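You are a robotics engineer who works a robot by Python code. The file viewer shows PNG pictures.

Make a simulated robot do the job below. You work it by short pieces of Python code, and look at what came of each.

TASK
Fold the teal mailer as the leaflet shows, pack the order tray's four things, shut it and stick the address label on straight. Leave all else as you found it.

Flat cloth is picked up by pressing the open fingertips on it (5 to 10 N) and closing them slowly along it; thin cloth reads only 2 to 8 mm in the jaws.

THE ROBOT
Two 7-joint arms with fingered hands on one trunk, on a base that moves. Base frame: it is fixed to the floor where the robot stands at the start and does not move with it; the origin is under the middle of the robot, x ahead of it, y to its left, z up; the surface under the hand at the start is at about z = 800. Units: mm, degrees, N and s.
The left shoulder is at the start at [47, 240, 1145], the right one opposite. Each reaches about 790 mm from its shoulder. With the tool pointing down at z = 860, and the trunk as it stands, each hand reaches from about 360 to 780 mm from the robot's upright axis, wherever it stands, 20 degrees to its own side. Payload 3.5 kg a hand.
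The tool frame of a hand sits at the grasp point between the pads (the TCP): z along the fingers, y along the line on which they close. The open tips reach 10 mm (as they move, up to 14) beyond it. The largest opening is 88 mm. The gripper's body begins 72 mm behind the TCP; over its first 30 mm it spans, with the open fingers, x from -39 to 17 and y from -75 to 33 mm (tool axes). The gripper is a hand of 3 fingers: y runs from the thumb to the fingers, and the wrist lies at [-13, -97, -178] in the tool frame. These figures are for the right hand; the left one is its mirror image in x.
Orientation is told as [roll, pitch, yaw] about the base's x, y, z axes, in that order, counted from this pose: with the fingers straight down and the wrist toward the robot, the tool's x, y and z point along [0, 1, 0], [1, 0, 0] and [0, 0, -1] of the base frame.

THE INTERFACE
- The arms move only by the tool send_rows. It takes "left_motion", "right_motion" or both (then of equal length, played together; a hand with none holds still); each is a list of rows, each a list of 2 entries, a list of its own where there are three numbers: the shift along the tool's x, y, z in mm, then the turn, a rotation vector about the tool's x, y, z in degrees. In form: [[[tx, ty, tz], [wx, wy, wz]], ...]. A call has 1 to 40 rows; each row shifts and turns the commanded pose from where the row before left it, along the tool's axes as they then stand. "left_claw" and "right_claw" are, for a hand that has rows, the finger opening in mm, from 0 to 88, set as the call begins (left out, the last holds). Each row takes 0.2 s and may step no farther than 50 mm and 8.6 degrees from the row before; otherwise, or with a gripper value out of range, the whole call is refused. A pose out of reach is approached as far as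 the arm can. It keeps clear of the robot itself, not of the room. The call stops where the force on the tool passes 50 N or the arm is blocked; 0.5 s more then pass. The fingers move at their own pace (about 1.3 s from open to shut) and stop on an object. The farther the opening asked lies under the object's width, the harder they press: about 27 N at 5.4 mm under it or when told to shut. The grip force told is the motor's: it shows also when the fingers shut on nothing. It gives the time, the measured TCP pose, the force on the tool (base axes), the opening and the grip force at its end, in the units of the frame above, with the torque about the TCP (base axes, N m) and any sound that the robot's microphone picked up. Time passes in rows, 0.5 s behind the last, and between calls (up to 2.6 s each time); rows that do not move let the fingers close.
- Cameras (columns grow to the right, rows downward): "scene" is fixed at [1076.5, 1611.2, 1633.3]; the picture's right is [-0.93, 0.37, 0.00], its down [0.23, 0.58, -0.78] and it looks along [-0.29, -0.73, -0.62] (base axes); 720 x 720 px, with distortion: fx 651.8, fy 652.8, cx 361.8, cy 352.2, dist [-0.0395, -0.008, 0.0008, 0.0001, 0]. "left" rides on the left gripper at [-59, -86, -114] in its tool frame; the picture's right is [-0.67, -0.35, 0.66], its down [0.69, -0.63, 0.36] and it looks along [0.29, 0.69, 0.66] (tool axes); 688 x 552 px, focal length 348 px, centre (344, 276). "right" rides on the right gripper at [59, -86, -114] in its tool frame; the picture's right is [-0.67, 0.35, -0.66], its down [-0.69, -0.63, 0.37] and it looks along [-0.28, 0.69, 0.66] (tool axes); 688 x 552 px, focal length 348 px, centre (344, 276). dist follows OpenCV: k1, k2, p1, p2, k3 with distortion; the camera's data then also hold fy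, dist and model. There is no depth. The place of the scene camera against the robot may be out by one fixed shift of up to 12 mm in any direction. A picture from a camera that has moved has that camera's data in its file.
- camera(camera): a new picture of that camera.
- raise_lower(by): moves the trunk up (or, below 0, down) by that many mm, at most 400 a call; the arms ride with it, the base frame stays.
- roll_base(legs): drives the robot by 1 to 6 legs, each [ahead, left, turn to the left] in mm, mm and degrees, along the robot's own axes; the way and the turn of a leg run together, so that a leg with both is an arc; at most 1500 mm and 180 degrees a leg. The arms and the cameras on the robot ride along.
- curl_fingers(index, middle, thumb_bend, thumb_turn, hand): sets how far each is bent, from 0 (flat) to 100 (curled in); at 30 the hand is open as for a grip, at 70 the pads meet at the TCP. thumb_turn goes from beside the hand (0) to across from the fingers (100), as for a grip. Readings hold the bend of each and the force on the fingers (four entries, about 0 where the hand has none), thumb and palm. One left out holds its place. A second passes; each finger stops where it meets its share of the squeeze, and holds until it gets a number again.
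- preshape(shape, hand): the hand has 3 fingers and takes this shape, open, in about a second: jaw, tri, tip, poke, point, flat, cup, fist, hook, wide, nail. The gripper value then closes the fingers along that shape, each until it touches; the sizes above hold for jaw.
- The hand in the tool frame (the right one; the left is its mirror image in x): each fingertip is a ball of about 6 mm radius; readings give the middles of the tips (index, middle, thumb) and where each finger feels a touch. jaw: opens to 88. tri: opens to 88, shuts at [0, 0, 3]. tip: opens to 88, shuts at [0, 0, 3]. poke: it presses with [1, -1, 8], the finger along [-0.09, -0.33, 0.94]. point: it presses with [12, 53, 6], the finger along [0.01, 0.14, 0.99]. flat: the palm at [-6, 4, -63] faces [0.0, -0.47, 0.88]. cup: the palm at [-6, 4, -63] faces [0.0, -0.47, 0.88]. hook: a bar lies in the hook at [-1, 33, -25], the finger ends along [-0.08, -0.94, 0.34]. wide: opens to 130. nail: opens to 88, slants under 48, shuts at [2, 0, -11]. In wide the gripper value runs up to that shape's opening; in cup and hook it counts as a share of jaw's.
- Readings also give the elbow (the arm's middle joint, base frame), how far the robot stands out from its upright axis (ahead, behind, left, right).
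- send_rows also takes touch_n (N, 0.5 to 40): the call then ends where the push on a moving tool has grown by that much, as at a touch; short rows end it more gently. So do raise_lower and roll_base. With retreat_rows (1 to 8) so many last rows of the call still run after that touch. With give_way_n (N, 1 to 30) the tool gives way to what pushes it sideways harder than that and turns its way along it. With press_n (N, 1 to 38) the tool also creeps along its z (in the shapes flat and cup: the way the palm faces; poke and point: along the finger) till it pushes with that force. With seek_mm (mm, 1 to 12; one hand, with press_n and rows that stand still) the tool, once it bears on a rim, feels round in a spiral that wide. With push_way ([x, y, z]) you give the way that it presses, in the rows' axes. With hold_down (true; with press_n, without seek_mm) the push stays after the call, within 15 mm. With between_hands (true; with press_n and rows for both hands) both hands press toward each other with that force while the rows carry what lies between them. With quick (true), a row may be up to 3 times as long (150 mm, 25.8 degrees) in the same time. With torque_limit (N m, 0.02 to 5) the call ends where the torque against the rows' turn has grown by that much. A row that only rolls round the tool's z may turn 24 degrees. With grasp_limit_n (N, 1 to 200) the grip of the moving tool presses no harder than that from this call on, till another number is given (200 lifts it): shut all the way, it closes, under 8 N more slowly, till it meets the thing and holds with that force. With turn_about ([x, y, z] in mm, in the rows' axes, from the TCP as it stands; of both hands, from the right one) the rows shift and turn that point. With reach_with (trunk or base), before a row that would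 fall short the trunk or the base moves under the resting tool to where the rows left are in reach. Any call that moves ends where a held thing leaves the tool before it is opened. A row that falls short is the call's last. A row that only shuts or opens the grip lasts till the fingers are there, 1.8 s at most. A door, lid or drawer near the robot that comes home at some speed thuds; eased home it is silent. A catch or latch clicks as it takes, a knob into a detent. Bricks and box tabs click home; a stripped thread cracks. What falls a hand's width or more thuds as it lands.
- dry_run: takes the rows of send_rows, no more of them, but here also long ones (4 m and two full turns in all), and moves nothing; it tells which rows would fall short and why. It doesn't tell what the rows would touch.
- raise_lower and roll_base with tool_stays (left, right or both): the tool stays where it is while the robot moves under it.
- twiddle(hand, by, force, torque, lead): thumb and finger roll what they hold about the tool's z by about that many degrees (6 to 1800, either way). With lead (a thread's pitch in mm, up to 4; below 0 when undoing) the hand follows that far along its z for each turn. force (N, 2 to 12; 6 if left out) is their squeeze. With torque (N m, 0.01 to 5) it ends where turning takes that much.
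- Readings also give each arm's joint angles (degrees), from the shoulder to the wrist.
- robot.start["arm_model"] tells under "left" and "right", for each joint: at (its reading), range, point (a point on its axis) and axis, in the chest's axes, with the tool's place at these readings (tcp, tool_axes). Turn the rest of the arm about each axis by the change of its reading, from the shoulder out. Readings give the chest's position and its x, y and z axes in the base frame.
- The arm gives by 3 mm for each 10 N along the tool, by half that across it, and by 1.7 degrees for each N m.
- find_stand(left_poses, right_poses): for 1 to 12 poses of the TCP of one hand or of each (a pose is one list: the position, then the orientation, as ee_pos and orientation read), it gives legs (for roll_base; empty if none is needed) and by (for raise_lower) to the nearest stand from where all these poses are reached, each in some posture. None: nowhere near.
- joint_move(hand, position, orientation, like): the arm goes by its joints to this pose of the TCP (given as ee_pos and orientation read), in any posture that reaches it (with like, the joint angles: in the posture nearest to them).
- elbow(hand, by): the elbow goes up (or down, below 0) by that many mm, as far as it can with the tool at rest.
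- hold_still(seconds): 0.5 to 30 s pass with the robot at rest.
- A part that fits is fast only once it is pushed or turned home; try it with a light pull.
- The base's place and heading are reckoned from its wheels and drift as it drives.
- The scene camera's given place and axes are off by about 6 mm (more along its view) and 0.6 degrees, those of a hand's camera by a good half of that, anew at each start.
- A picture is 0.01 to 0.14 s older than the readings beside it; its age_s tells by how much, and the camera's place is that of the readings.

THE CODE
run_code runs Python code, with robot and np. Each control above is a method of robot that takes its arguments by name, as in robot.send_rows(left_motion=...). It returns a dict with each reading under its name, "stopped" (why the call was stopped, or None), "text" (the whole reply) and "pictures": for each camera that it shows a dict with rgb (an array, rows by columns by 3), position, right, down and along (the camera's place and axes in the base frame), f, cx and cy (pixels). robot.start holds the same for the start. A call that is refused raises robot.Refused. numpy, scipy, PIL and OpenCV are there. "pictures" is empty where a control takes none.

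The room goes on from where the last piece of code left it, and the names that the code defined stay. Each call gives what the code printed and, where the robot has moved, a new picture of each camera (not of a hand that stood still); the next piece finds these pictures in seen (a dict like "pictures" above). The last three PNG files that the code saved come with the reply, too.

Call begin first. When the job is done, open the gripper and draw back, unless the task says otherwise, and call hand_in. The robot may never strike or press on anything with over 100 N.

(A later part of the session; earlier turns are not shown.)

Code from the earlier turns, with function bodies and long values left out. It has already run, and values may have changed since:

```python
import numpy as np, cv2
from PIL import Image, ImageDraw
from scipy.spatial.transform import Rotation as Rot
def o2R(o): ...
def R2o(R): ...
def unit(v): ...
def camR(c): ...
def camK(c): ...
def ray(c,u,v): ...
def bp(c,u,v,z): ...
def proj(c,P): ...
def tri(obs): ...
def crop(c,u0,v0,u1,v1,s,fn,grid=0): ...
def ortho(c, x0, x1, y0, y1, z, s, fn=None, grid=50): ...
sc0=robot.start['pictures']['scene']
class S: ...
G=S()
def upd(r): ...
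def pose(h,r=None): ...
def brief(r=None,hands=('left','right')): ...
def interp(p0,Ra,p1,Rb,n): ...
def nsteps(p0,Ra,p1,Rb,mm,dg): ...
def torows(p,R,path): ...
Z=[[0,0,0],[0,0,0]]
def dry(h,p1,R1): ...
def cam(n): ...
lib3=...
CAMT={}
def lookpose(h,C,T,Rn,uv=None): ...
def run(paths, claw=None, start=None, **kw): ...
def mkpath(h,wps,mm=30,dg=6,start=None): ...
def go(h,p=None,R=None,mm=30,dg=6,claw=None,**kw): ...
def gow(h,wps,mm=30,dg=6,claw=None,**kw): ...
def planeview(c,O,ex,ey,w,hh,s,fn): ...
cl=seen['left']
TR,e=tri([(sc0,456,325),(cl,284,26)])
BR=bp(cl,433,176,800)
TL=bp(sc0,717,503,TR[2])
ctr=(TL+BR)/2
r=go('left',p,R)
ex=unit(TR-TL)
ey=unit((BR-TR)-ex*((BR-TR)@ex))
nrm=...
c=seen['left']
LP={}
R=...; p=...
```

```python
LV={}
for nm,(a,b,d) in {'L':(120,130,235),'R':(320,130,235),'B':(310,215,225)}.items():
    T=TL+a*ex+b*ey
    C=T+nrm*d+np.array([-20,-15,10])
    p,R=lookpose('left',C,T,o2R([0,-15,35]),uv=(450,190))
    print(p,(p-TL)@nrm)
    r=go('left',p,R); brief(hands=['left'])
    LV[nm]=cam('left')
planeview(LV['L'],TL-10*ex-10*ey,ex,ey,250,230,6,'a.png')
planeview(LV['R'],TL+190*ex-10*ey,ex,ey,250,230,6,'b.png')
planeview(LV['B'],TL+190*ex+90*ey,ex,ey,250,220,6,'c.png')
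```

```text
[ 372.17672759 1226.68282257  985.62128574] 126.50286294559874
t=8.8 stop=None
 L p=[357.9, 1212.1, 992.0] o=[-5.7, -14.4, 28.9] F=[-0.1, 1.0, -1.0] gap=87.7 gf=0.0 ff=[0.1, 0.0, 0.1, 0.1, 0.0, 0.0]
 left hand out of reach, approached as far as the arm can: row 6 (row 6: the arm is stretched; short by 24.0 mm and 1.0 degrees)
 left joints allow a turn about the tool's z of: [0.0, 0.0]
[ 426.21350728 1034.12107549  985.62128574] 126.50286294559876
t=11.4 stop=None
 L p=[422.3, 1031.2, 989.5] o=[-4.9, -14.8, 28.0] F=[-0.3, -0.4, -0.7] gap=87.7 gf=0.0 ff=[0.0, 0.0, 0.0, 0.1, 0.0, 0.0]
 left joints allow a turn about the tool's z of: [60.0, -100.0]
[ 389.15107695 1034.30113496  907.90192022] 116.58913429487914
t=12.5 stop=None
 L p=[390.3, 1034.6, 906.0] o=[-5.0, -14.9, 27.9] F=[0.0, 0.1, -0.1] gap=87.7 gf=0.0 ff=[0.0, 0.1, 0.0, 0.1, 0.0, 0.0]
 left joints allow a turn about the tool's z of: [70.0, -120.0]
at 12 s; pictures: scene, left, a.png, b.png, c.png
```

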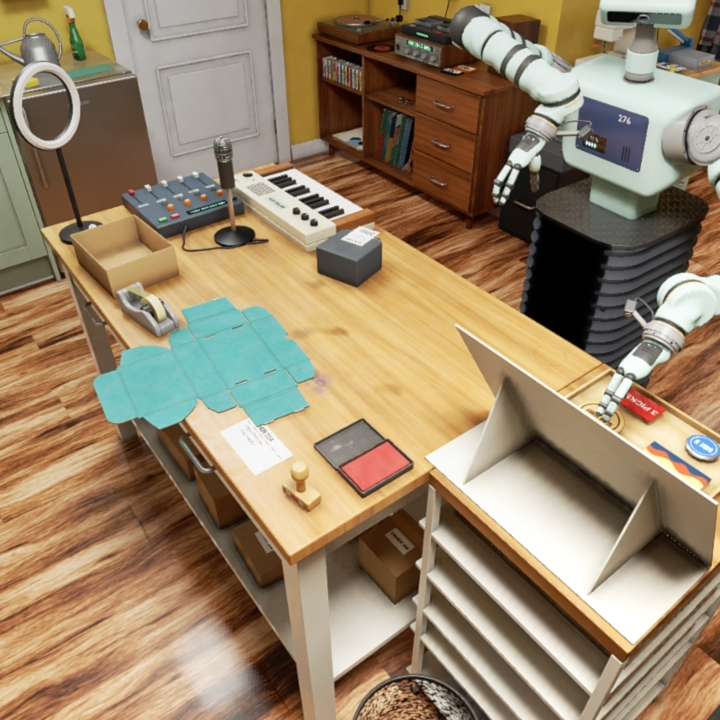

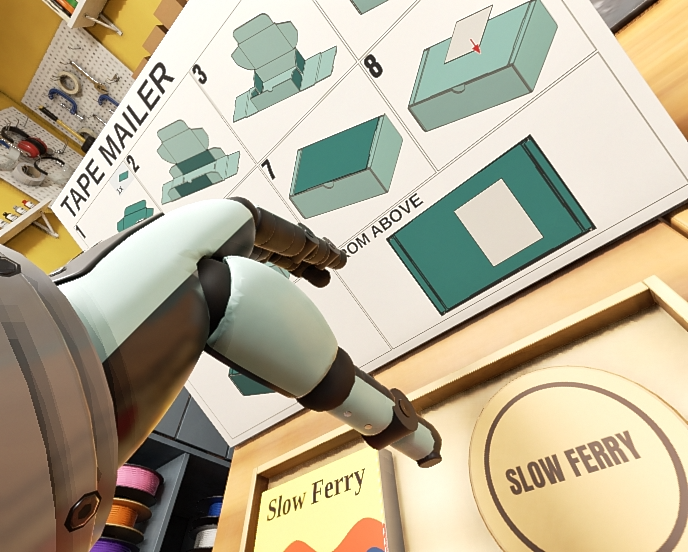

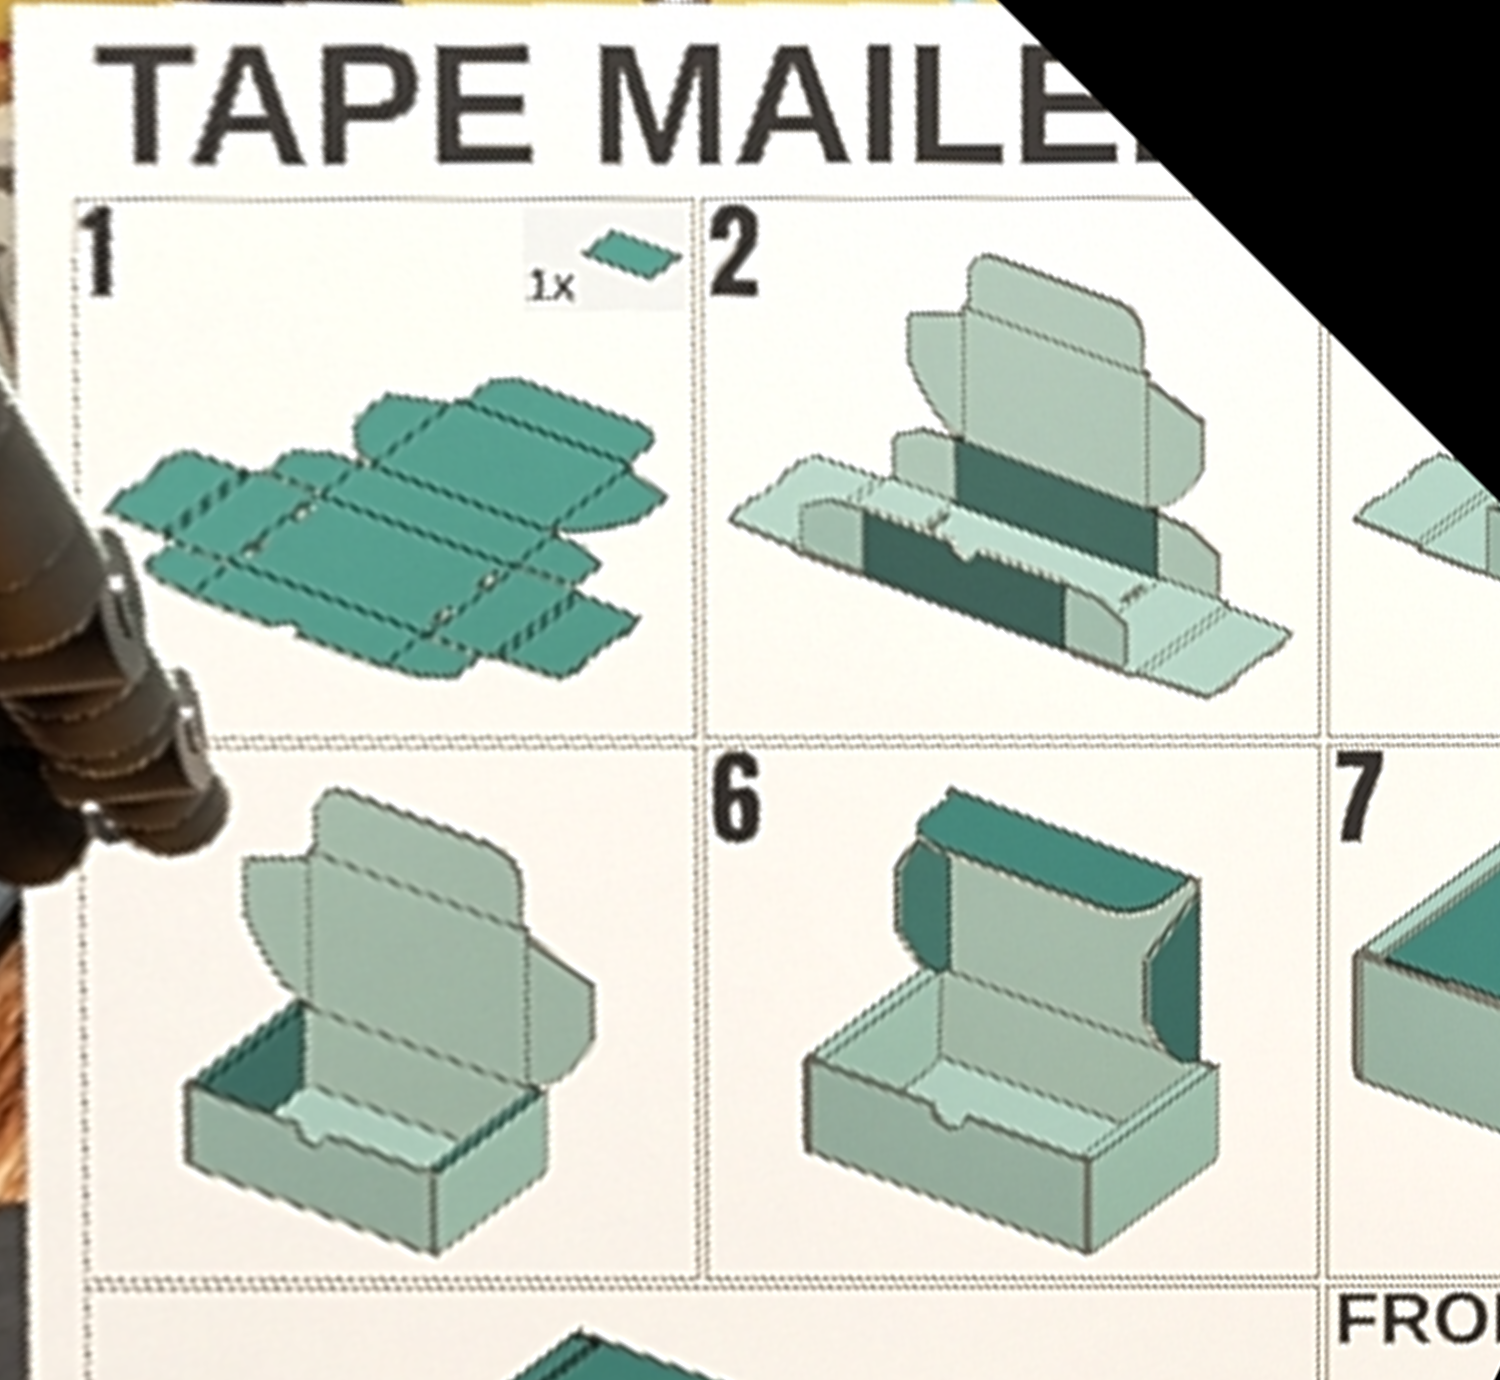

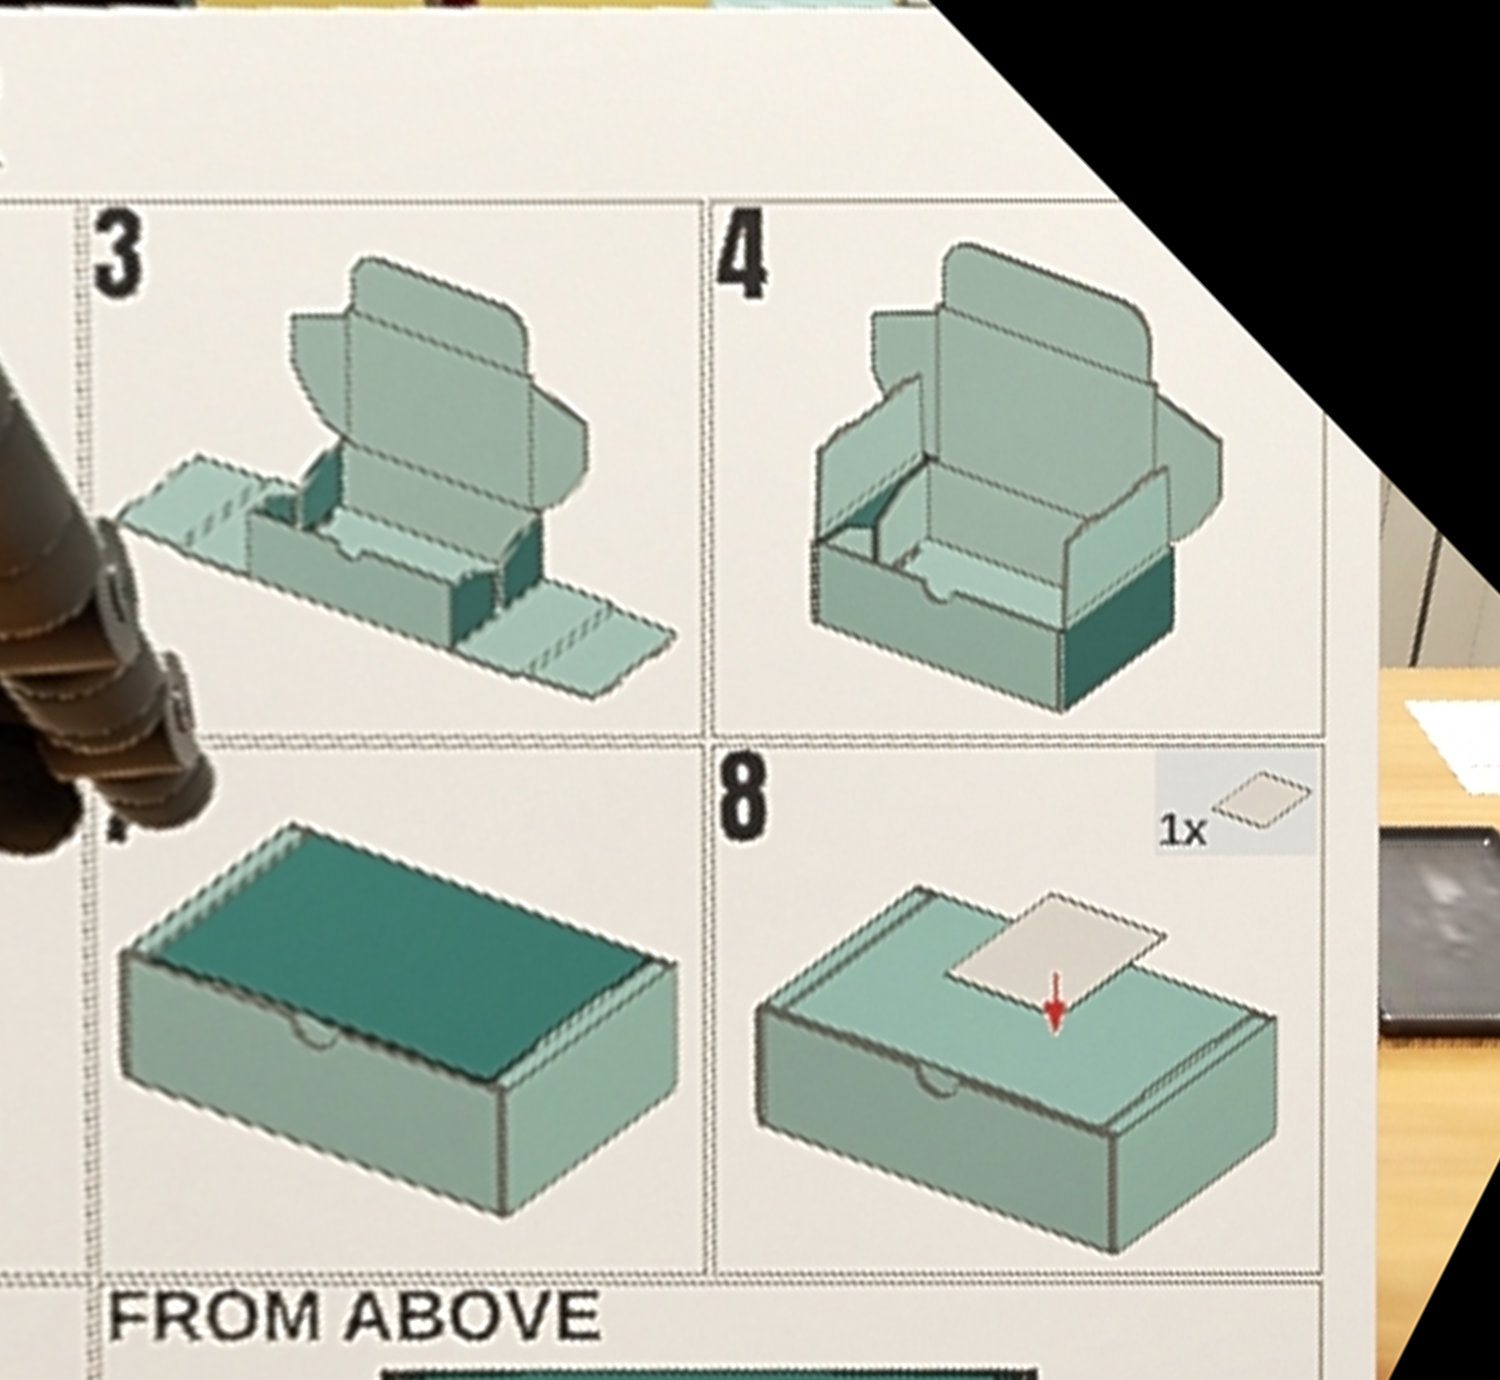

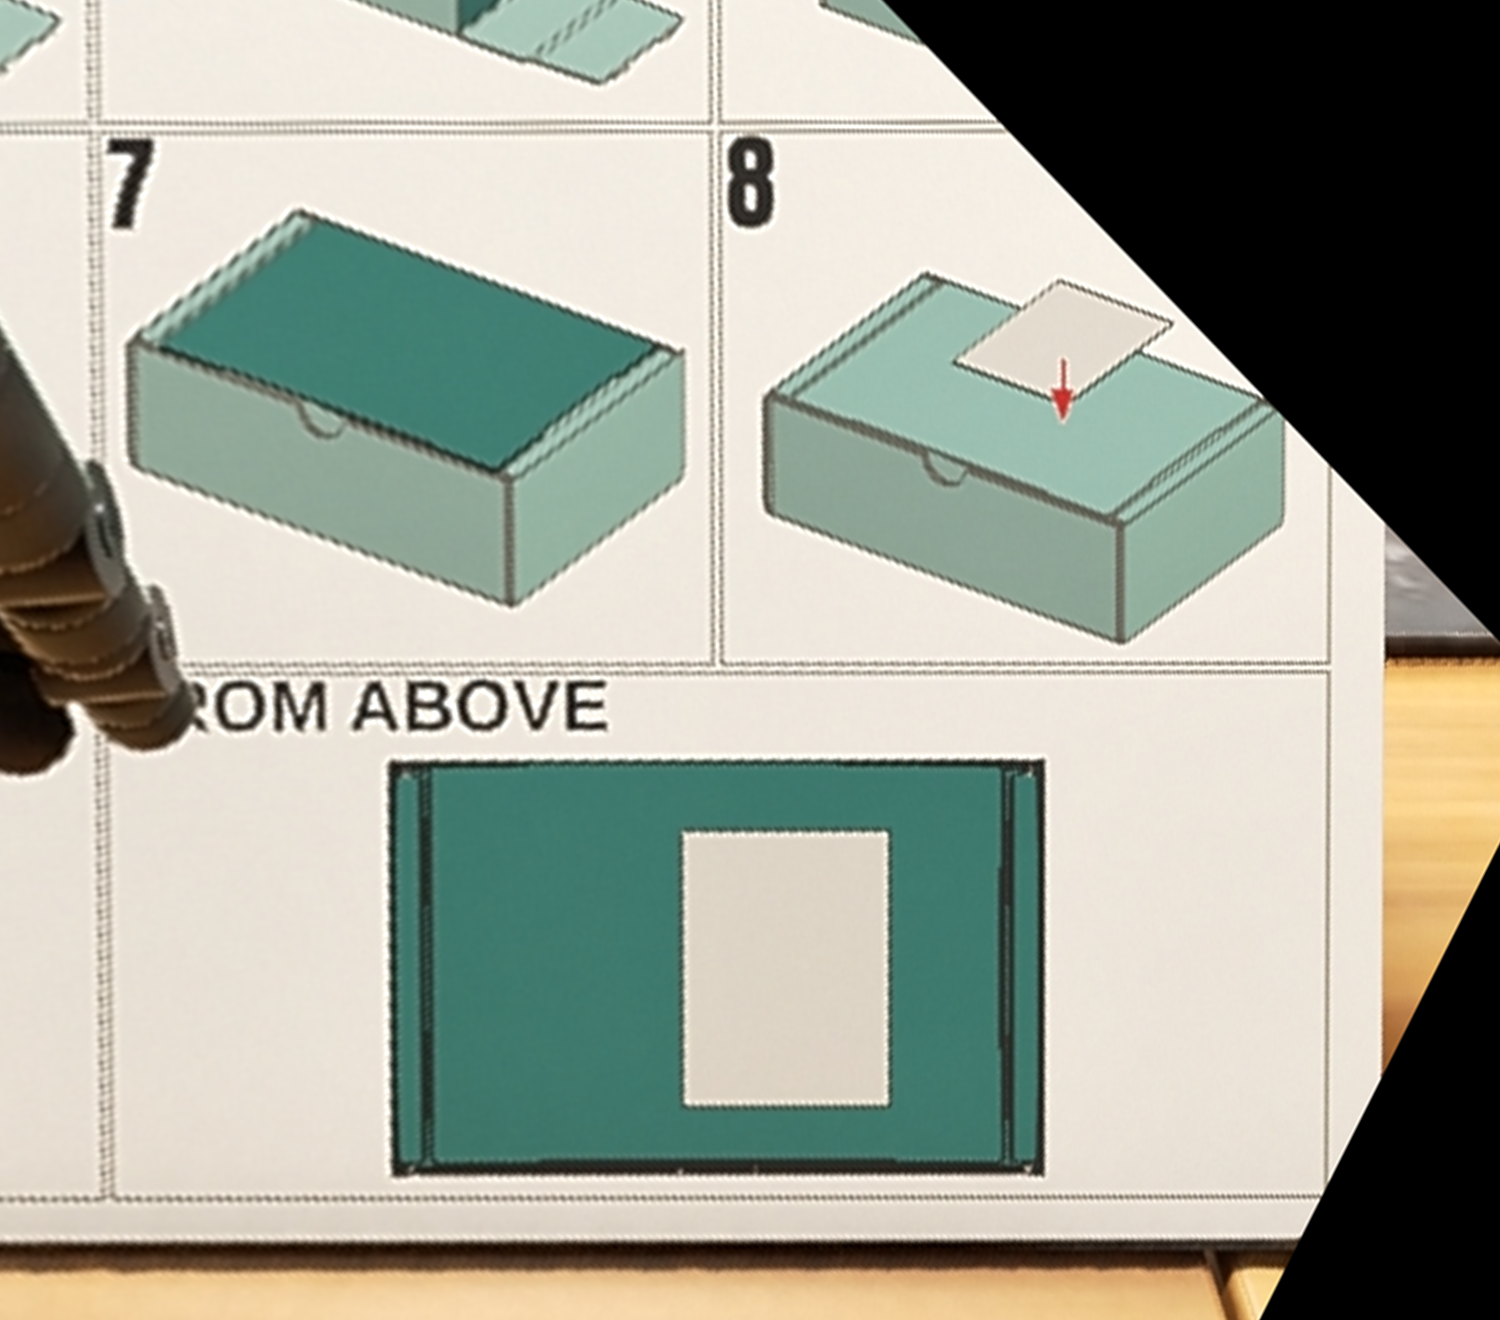

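```python
import pickle
TV=[]
T=np.array([310,1075,805.])
for C in ([170,980,1130],[250,1120,1110]):
    p,R=lookpose('left',C,T,o2R([0,10,35]),uv=(490,220))
    print(p,R2o(R))
    r=go('left',p,R); brief(hands=['left'])
    TV.append(cam('left'))
ortho(TV[0],150,480,850,1300,805,3,'a.png')
ortho(TV[1],150,480,850,1300,805,3,'b.png')
Image.fromarray(TV[0]['rgb']).save('c.png')
```

```text
[ 180.907226   1076.75505783 1010.12393398] [ 4.68356714  8.83518369 38.1973601 ]
t=14.5 stop=None
 L p=[178.6, 1078.9, 1011.2] o=[4.7, 8.7, 38.3] F=[1.0, 0.3, -0.2] gap=87.7 gf=0.1 ff=[0.0, 0.0, 0.1, 0.0, 0.1, 0.0]
 left joints allow a turn about the tool's z of: [90.0, -80.0]
[ 241.17357396 1163.82236555  962.17417519] [-8.34973416 30.95394197 26.46020066]
t=16.0 stop=None
 L p=[233.8, 1149.7, 968.2] o=[-6.1, 27.8, 28.6] F=[0.4, 0.1, -0.9] gap=87.7 gf=0.1 ff=[0.0, 0.0, 0.0, 0.1, 0.0, 0.0]
 left hand out of reach, approached as far as the arm can: row 5 (row 5: the arm is stretched; short by 19.0 mm and 4.0 degrees)
 left joints allow a turn about the tool's z of: [0.0, -60.0]
at 16 s; pictures: scene, left, a.png, b.png, c.png
```

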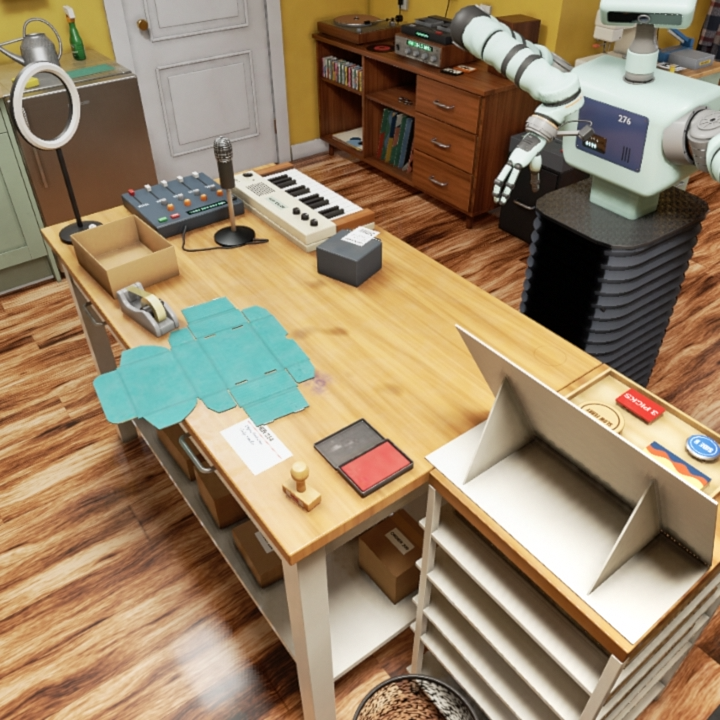

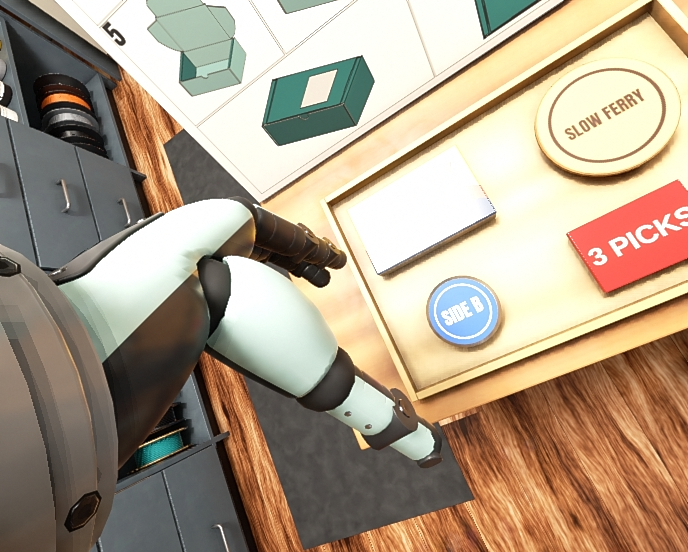

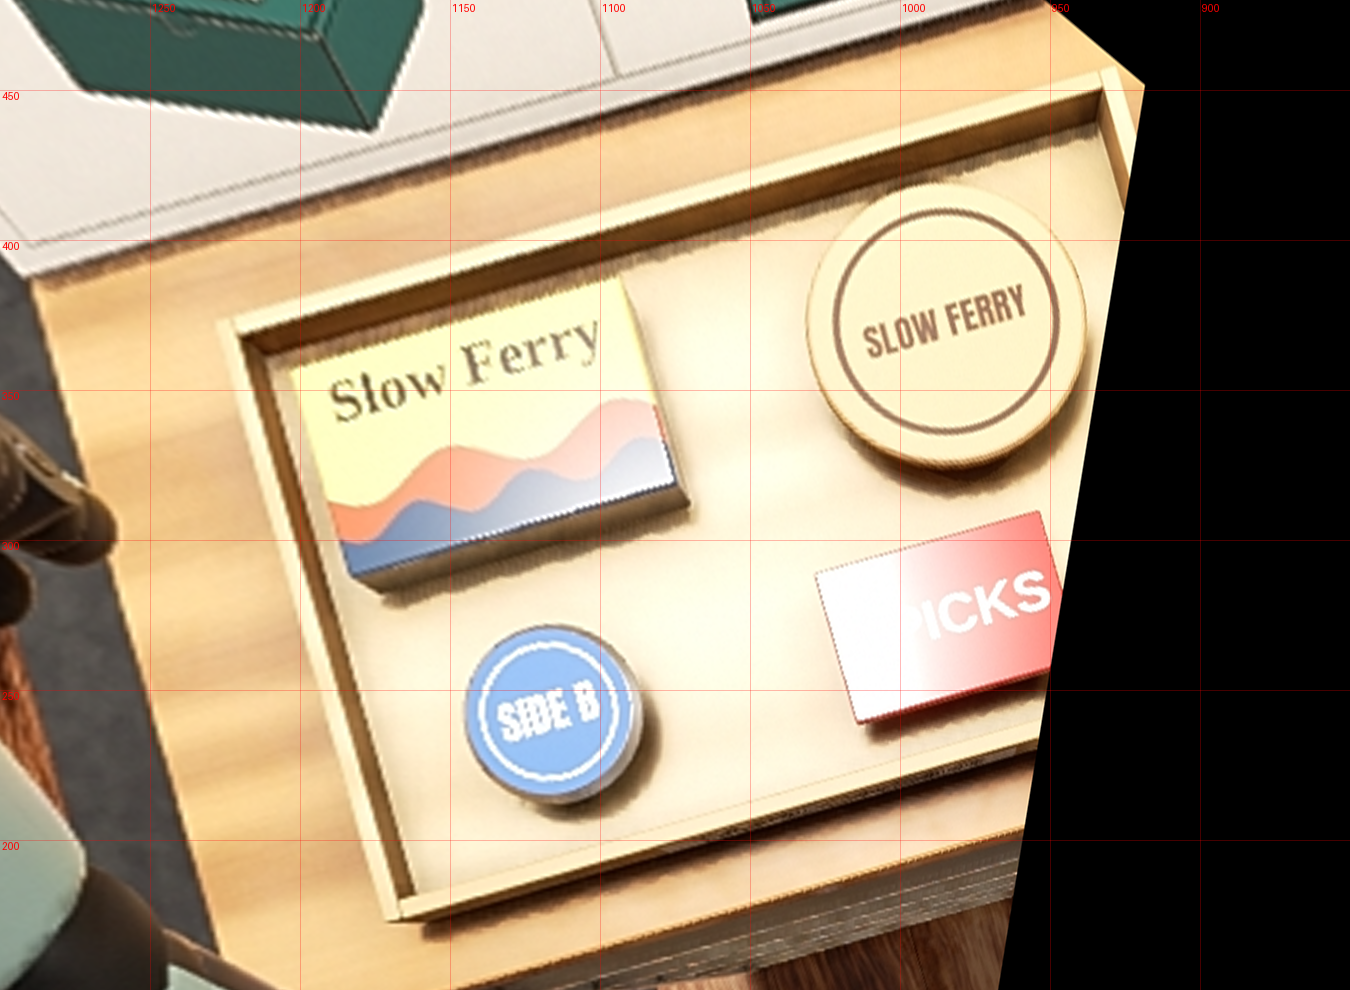

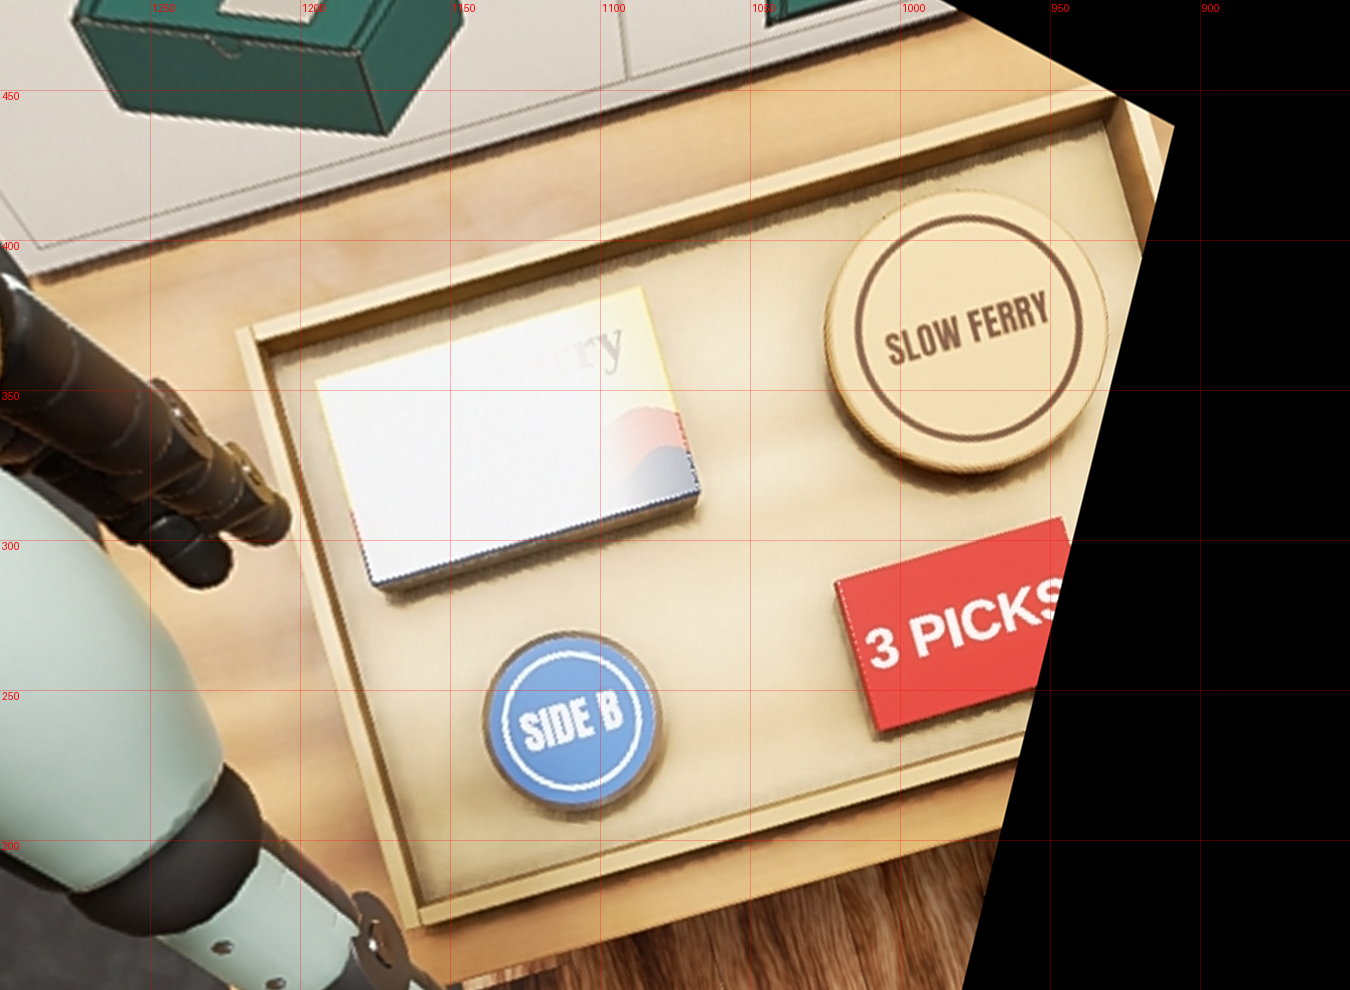

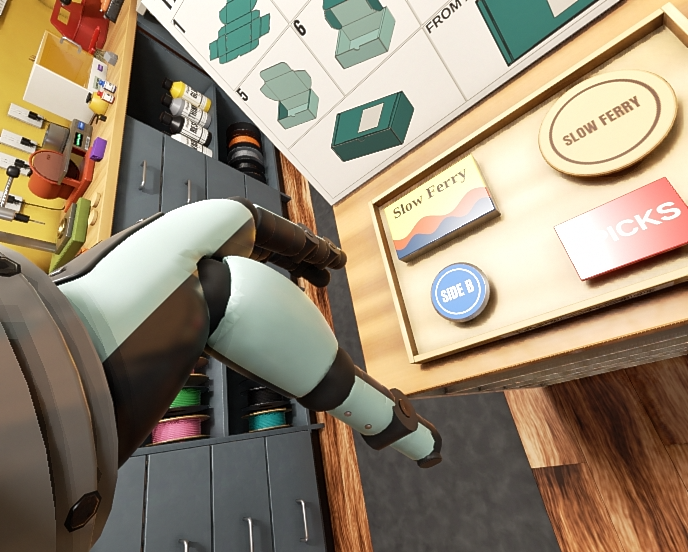

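```python
TH=16.0
def Rz(a): return Rot.from_euler('z',a,degrees=True).as_matrix()
RT=Rz(TH)
def W(u,v,z): return RT@np.array([u,v,z],float)
def toW(p): return RT.T@np.array(p,float)
def OW(roll=0,pitch=0,yaw=0): return RT@o2R([roll,pitch,yaw])
r=go('left',[200,880,1050],o2R([0,10,10])); brief(hands=['left'])
p,R=lookpose('left',[180,800,1130],[130,560,400],o2R([0,35,0]),uv=(520,260))
print(p,R2o(R),dry('left',p,R))
r=go('left',p,R); brief(hands=['left'])
```

```text
t=18.6 stop=None
 L p=[200.1, 877.7, 1050.0] o=[0.4, 9.9, 10.1] F=[-0.3, -0.2, -0.5] gap=87.7 gf=0.0 ff=[0.0, 0.0, 0.0, 0.0, 0.0, 0.0]
 left joints allow a turn about the tool's z of: [70.0, -70.0]
[188.9493727  825.17130919 977.89117737] [-16.26149416  32.30492216  -7.5267768 ] every row is in reach
left fingertips at the last pose, as now bent (base frame): [[228.0, 815.0, 951.0], [228.0, 828.0, 946.0], [145.0, 831.0, 1003.0]]
t=20.0 stop=None
 L p=[188.4, 823.9, 979.0] o=[-16.9, 32.4, -8.0] F=[-0.3, 0.1, -0.4] gap=87.7 gf=0.1 ff=[0.0, 0.0, 0.1, 0.0, 0.0, 0.1]
 left joints allow a turn about the tool's z of: [50.0, -110.0]
at 20 s; pictures: scene, left
```

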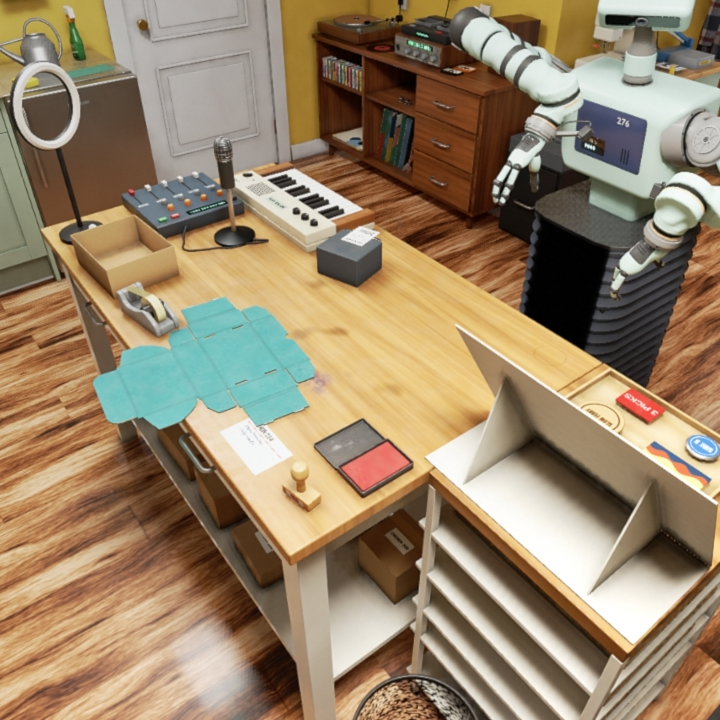

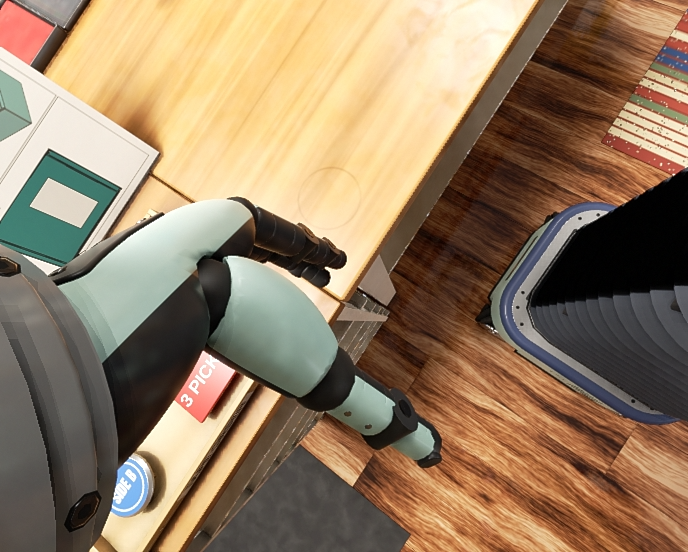

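```python
c=seen['left']
xy=np.array(G.last['robot x, y, heading']); print(xy, toW([xy[0],xy[1],0]))
for z in (0,100,200,250):
    print(z,[np.round(Rz(-14)@(bp(c,u,v,z)-[xy[0],xy[1],0])) for u,v in [(477,318),(492,297),(550,214)]])
a=bp(c,343,300,800); b=bp(c,541,2,800); print(toW(a),toW(b))
print(toW(bp(c,388,306,800)))
crop(c,340,150,688,450,4,'a.png',20)
```

```text
[-104.2  422.2   14. ] [ 16.21062291 434.5661005    0.        ]
0 [array([204., 168.,   0.]), array([203.,  89.,   0.]), array([ 203., -222.,    0.])]
100 [array([218., 180., 100.]), array([218., 108., 100.]), array([ 218., -176.,  100.])]
200 [array([233., 192., 200.]), array([232., 126., 200.]), array([ 233., -130.,  200.])]
250 [array([240., 197., 250.]), array([240., 136., 250.]), array([ 240., -107.,  250.])]
[456.62741156 738.00080084 800.        ] [453.44736981 389.08410951 800.        ]
[417.30933889 719.13359943 800.        ]
at 20 s; pictures: a.png
```

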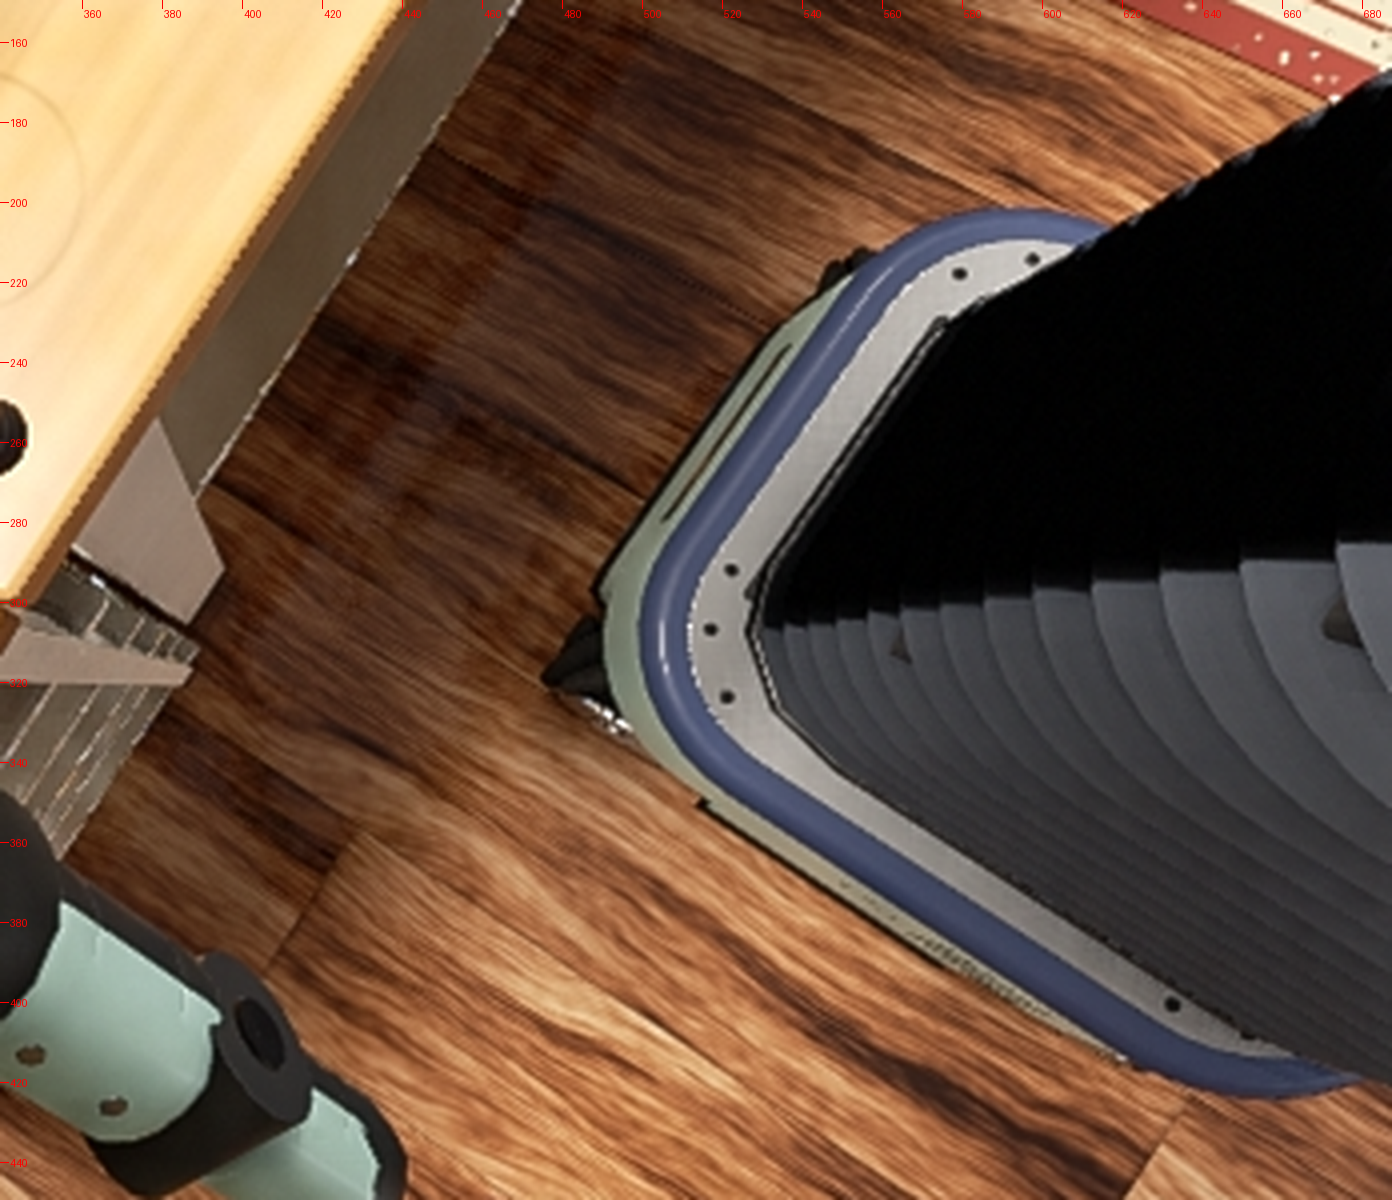

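```python
TH=15.5; RT=Rz(TH)
r=go('left',W(380,700,1080),OW(0,0,0))
def basepos():
    xy=np.array(G.last['robot x, y, heading']); q=toW([xy[0],xy[1],0]); return np.array([q[0],q[1],xy[2]-TH])
def drive(u,v,hd=0,**kw):
    b=basepos()
    if abs(hd-b[2])>0.4:
        upd(robot.roll_base(legs=[[0,0,float(hd-b[2])]],**kw)); b=basepos()
    d=Rz(-b[2])@np.array([u-b[0],v-b[1],0])
    r=upd(robot.roll_base(legs=[[float(d[0]),float(d[1]),0]],**kw)); print('base',basepos(),r['stopped']); return r
r=drive(175,330); print(r['text'])
```

```text
base [ 1.68615805e+02  3.30354219e+02 -1.00000000e-01] None
time: 25.2
left_ee_pos: [349.9, 726.0, 1078.2]
left_orientation: [0.2, -0.2, 17.0]
left_force: [0.0, 0.2, -0.7]
left_torque: [0.01, 0.02, -0.02]
left_finger_gap: 87.7
left_gripper_force: 0.0
left_shape: jaw
left_bend: [30.0, 30.0, 30.0, 97.0]
left_finger forces: [0.1, 0.0, 0.1, 0.0, 0.0, 0.1]
left_fingertips: [[-4.2, 49.0, 2.6], [9.7, 49.2, 3.4], [0.5, -50.0, 1.1]]
left_joint angles: [23.1, 110.0, 9.3, 144.3, 110.7, -84.0, 92.2]
left_elbow: [29.5, 889.4, 1255.7]
right_ee_pos: [492.1, 529.8, 1066.2]
right_orientation: [-0.2, 0.2, 15.3]
right_force: [-0.1, 0.4, 0.5]
right_torque: [0.01, -0.02, 0.02]
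right_finger_gap: 87.5
right_gripper_force: 0.0
right_shape: jaw
right_bend: [30.0, 30.0, 30.0, 97.0]
right_finger forces: [0.0, 0.1, 0.0, 0.0, 0.1, 0.0]
right_fingertips: [[5.4, 49.2, 1.5], [-9.0, 50.0, 3.5], [-0.7, -50.6, 1.3]]
right_joint angles: [124.8, 34.9, -89.4, 108.4, -129.7, 94.2, -105.4]
right_elbow: [463.3, 218.5, 1314.6]
trunk travel left (down, up): [-225.0, 229.0]
robot x, y, heading: [74.2, 363.4, 15.4]
stands out: [511.0, 261.0, 591.0, 310.0]
chest position: [89.2, 367.8, 1148.8]
chest axes: [[0.9546, 0.2615, -0.1423], [-0.2643, 0.9644, -0.0009], [0.137, 0.0384, 0.9898]]
at 25 s; pictures: scene, right, left
```

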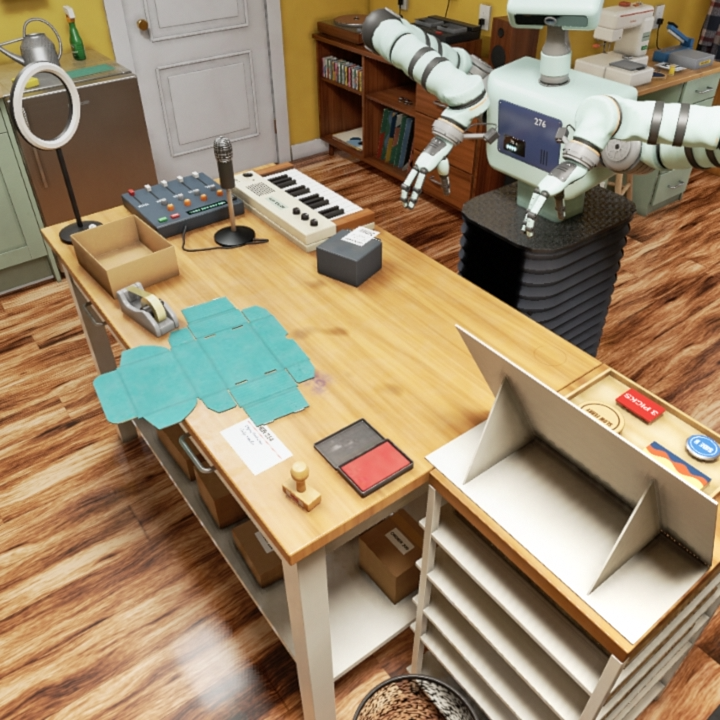

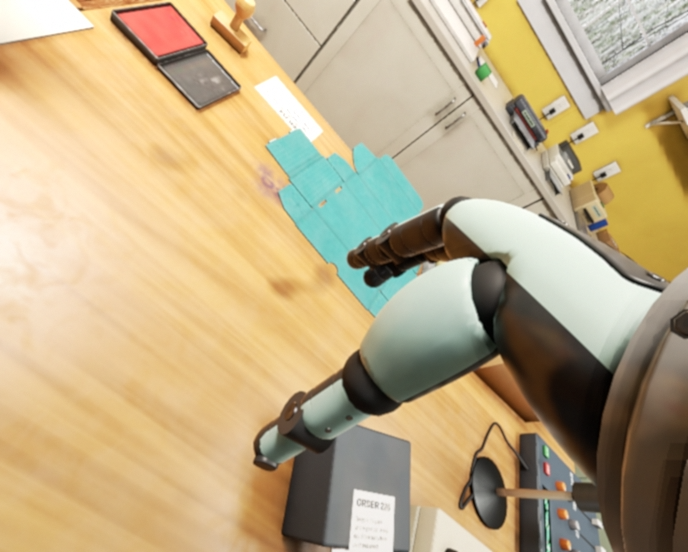

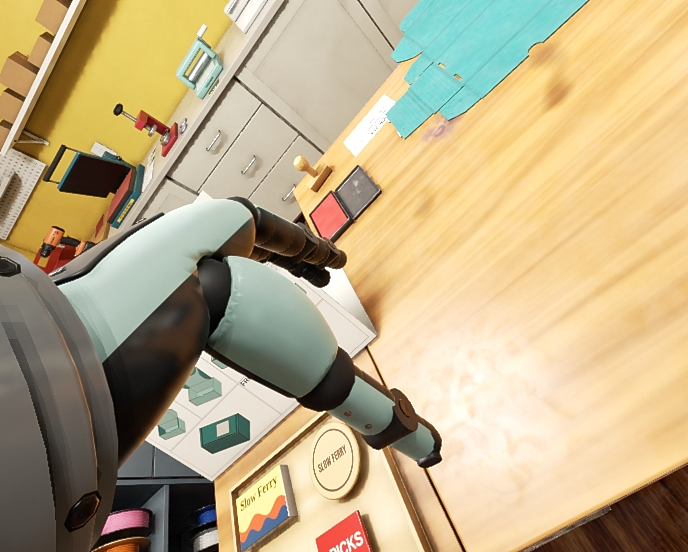

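```python
lib4 = r'''
def cw(c):
    d=dict(c)
    for k in ('position','right','down','along'): d[k]=RT.T@np.array(c[k],float)
    return d
def pose(h,r=None):
    r=r or G.last
    return RT.T@np.array(r[h+'_ee_pos'],float), RT.T@o2R(r[h+'_orientation'])
def force(h,r=None):
    r=r or G.last
    return RT.T@np.array(r[h+'_force'],float)
def tips(h,r=None):
    r=r or G.last
    p,R=pose(h,r); return p+np.array(r[h+'_fingertips'],float)@R.T
def cam(n):
    r=robot.camera(camera=n); return cw(r['pictures'][n])
def f1(a): return np.round(np.array(a,float),1).tolist()
def brief(r=None,hands=('left','right')):
    r=r or G.last
    s='t=%.1f stop=%s'%(r['time'],r['stopped'])
    for h in hands:
        p,R=pose(h,r)
        s+='\n %s p=%s o=%s F=%s gap=%s gf=%s ff=%s tips=%s'%(h[0].upper(),f1(p),f1(R2o(R)),f1(force(h,r)),r[h+'_finger_gap'],r[h+'_gripper_force'],r[h+'_finger forces'],f1(tips(h,r)))
    known=set(robot.start.keys())
    for k in r:
        if k not in known and 'allow a turn' not in k: s+='\n %s: %s'%(k,r[k])
    print(s)
'''
open('lib4.py','w').write(lib4); exec(lib4)
sc0w=cw(sc0)
print(robot.find_stand(left_poses=[list(W(980,300,830))+[0,-15,15.5]]))
p,R=lookpose('left',[830,330,1120],[1040,280,800],o2R([0,5,0]),uv=(480,190))
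print(f1(p),f1(R2o(R)))
print(dry('left',p,R))
print(dry('right',[600,80,1070],o2R([0,0,0])))
```

```text
{'stopped': None, 'text': 'legs: [[75.0, -150.0, 0.0]]\nby: -200.0', 'legs': [[75.0, -150.0, 0.0]], 'by': -200.0, 'pictures': {}}
[900.8, 390.9, 997.0] [0.4, 7.4, -0.1]
left hand would fall short: row 5, 6, 7, 8, 9, 10, 11 (row 5: joint 1, 2 at its end (1 is at the shoulder); short by 16.0 mm and 0.0 degrees; the last pose is in reach with the trunk moved by -100.0 mm; with reach_with the robot looks for a place from which the rows are in reach)
left fingertips at the last pose, as now bent (base frame): [[812.0, 626.0, 989.0], [809.0, 639.0, 988.0], [716.0, 605.0, 1003.0]]
every row is in reach
right fingertips at the last pose, as now bent (base frame): [[602.0, 254.0, 1069.0], [606.0, 241.0, 1067.0], [508.0, 223.0, 1069.0]]
at 25 s; pictures: scene
```

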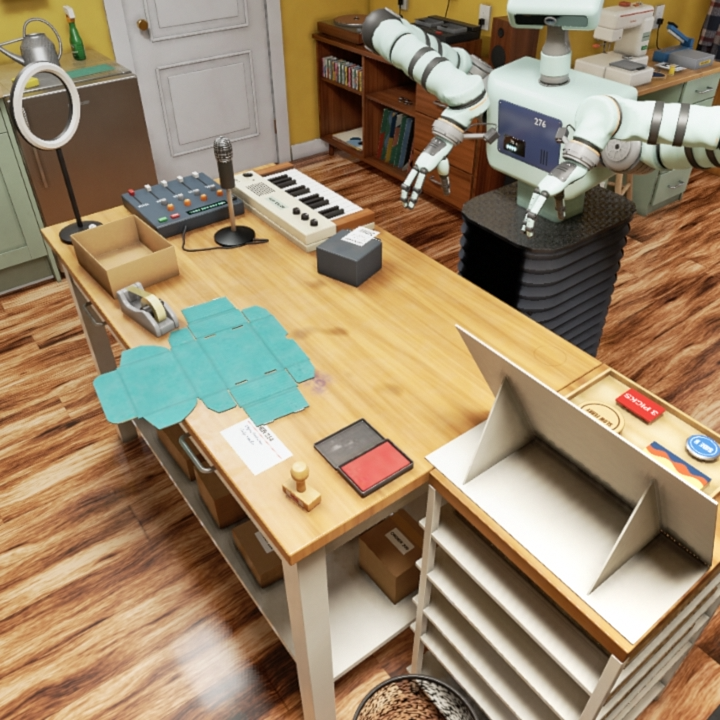

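```python
r=go('right',[620,130,1120],o2R([0,0,0]))
r=go('left',[620,520,1120],o2R([0,0,0]))
r=upd(robot.raise_lower(by=-120)); brief(); print(r['chest position'],r['chest axes'])
p,R=lookpose('left',[850,330,1100],[1040,280,800],o2R([0,5,0]),uv=(480,190))
print(f1(p),f1(R2o(R)))
print(dry('left',p,R))
r=go('left',p,R); brief()
c=cam('left')
ortho(c,880,1380,20,560,801,2.6,'a.png')
```

```text
t=32.3 stop=None
 L p=[618.4, 520.3, 1001.8] o=[0.1, 0.0, 0.1] F=[0.0, 0.0, -0.4] gap=87.7 gf=0.0 ff=[0.0, 0.0, 0.0, 0.0, 0.0, 0.0] tips=[[667.4, 516.1, 999.2], [667.6, 530.0, 998.4], [568.4, 520.7, 1000.7]]
 R p=[616.5, 127.8, 1002.7] o=[0.2, -0.1, -0.0] F=[0.0, -0.2, 0.0] gap=87.5 gf=0.0 ff=[0.1, 0.0, 0.0, 0.0, 0.1, 0.0] tips=[[665.7, 133.2, 1001.3], [666.5, 118.8, 999.3], [565.9, 127.1, 1001.3]]
[138.3, 381.5, 1015.0] [[0.9147, 0.2509, -0.3168], [-0.2645, 0.9644, 0.0001], [0.3056, 0.0837, 0.9485]]
[919.3, 389.5, 975.5] [-0.0, 8.3, -0.6]
left hand would fall short: row 4, 5, 6, 7, 8, 9 (row 4: joint 2 at its end (1 is at the shoulder); short by 36.0 mm and 1.0 degrees; another posture of the arm reaches the last pose; with reach_with the robot looks for a place from which the rows are in reach)
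left fingertips at the last pose, as now bent (base frame): [[831.0, 629.0, 966.0], [828.0, 643.0, 964.0], [735.0, 609.0, 981.0]]
t=33.9 stop=None
 L p=[719.9, 478.2, 993.8] o=[-0.2, 2.9, 0.2] F=[-0.5, -0.1, 0.7] gap=87.7 gf=0.1 ff=[0.0, 0.0, 0.1, 0.0, 0.0, 0.0] tips=[[768.7, 474.2, 988.7], [768.8, 488.1, 987.9], [669.9, 478.5, 995.2]]
 R p=[617.9, 128.1, 1000.4] o=[0.2, 0.0, 0.0] F=[-0.3, -0.6, -0.1] gap=87.5 gf=0.0 ff=[0.1, 0.0, 0.1, 0.1, 0.1, 0.0] tips=[[667.1, 133.5, 998.9], [667.9, 119.1, 996.9], [567.3, 127.4, 999.1]]
 left hand out of reach, approached as far as the arm can: row 4 (row 4: joint 2 at its end (1 is at the shoulder); short by 11.0 mm and 1.0 degrees)
at 34 s; pictures: scene, right, left, a.png
```

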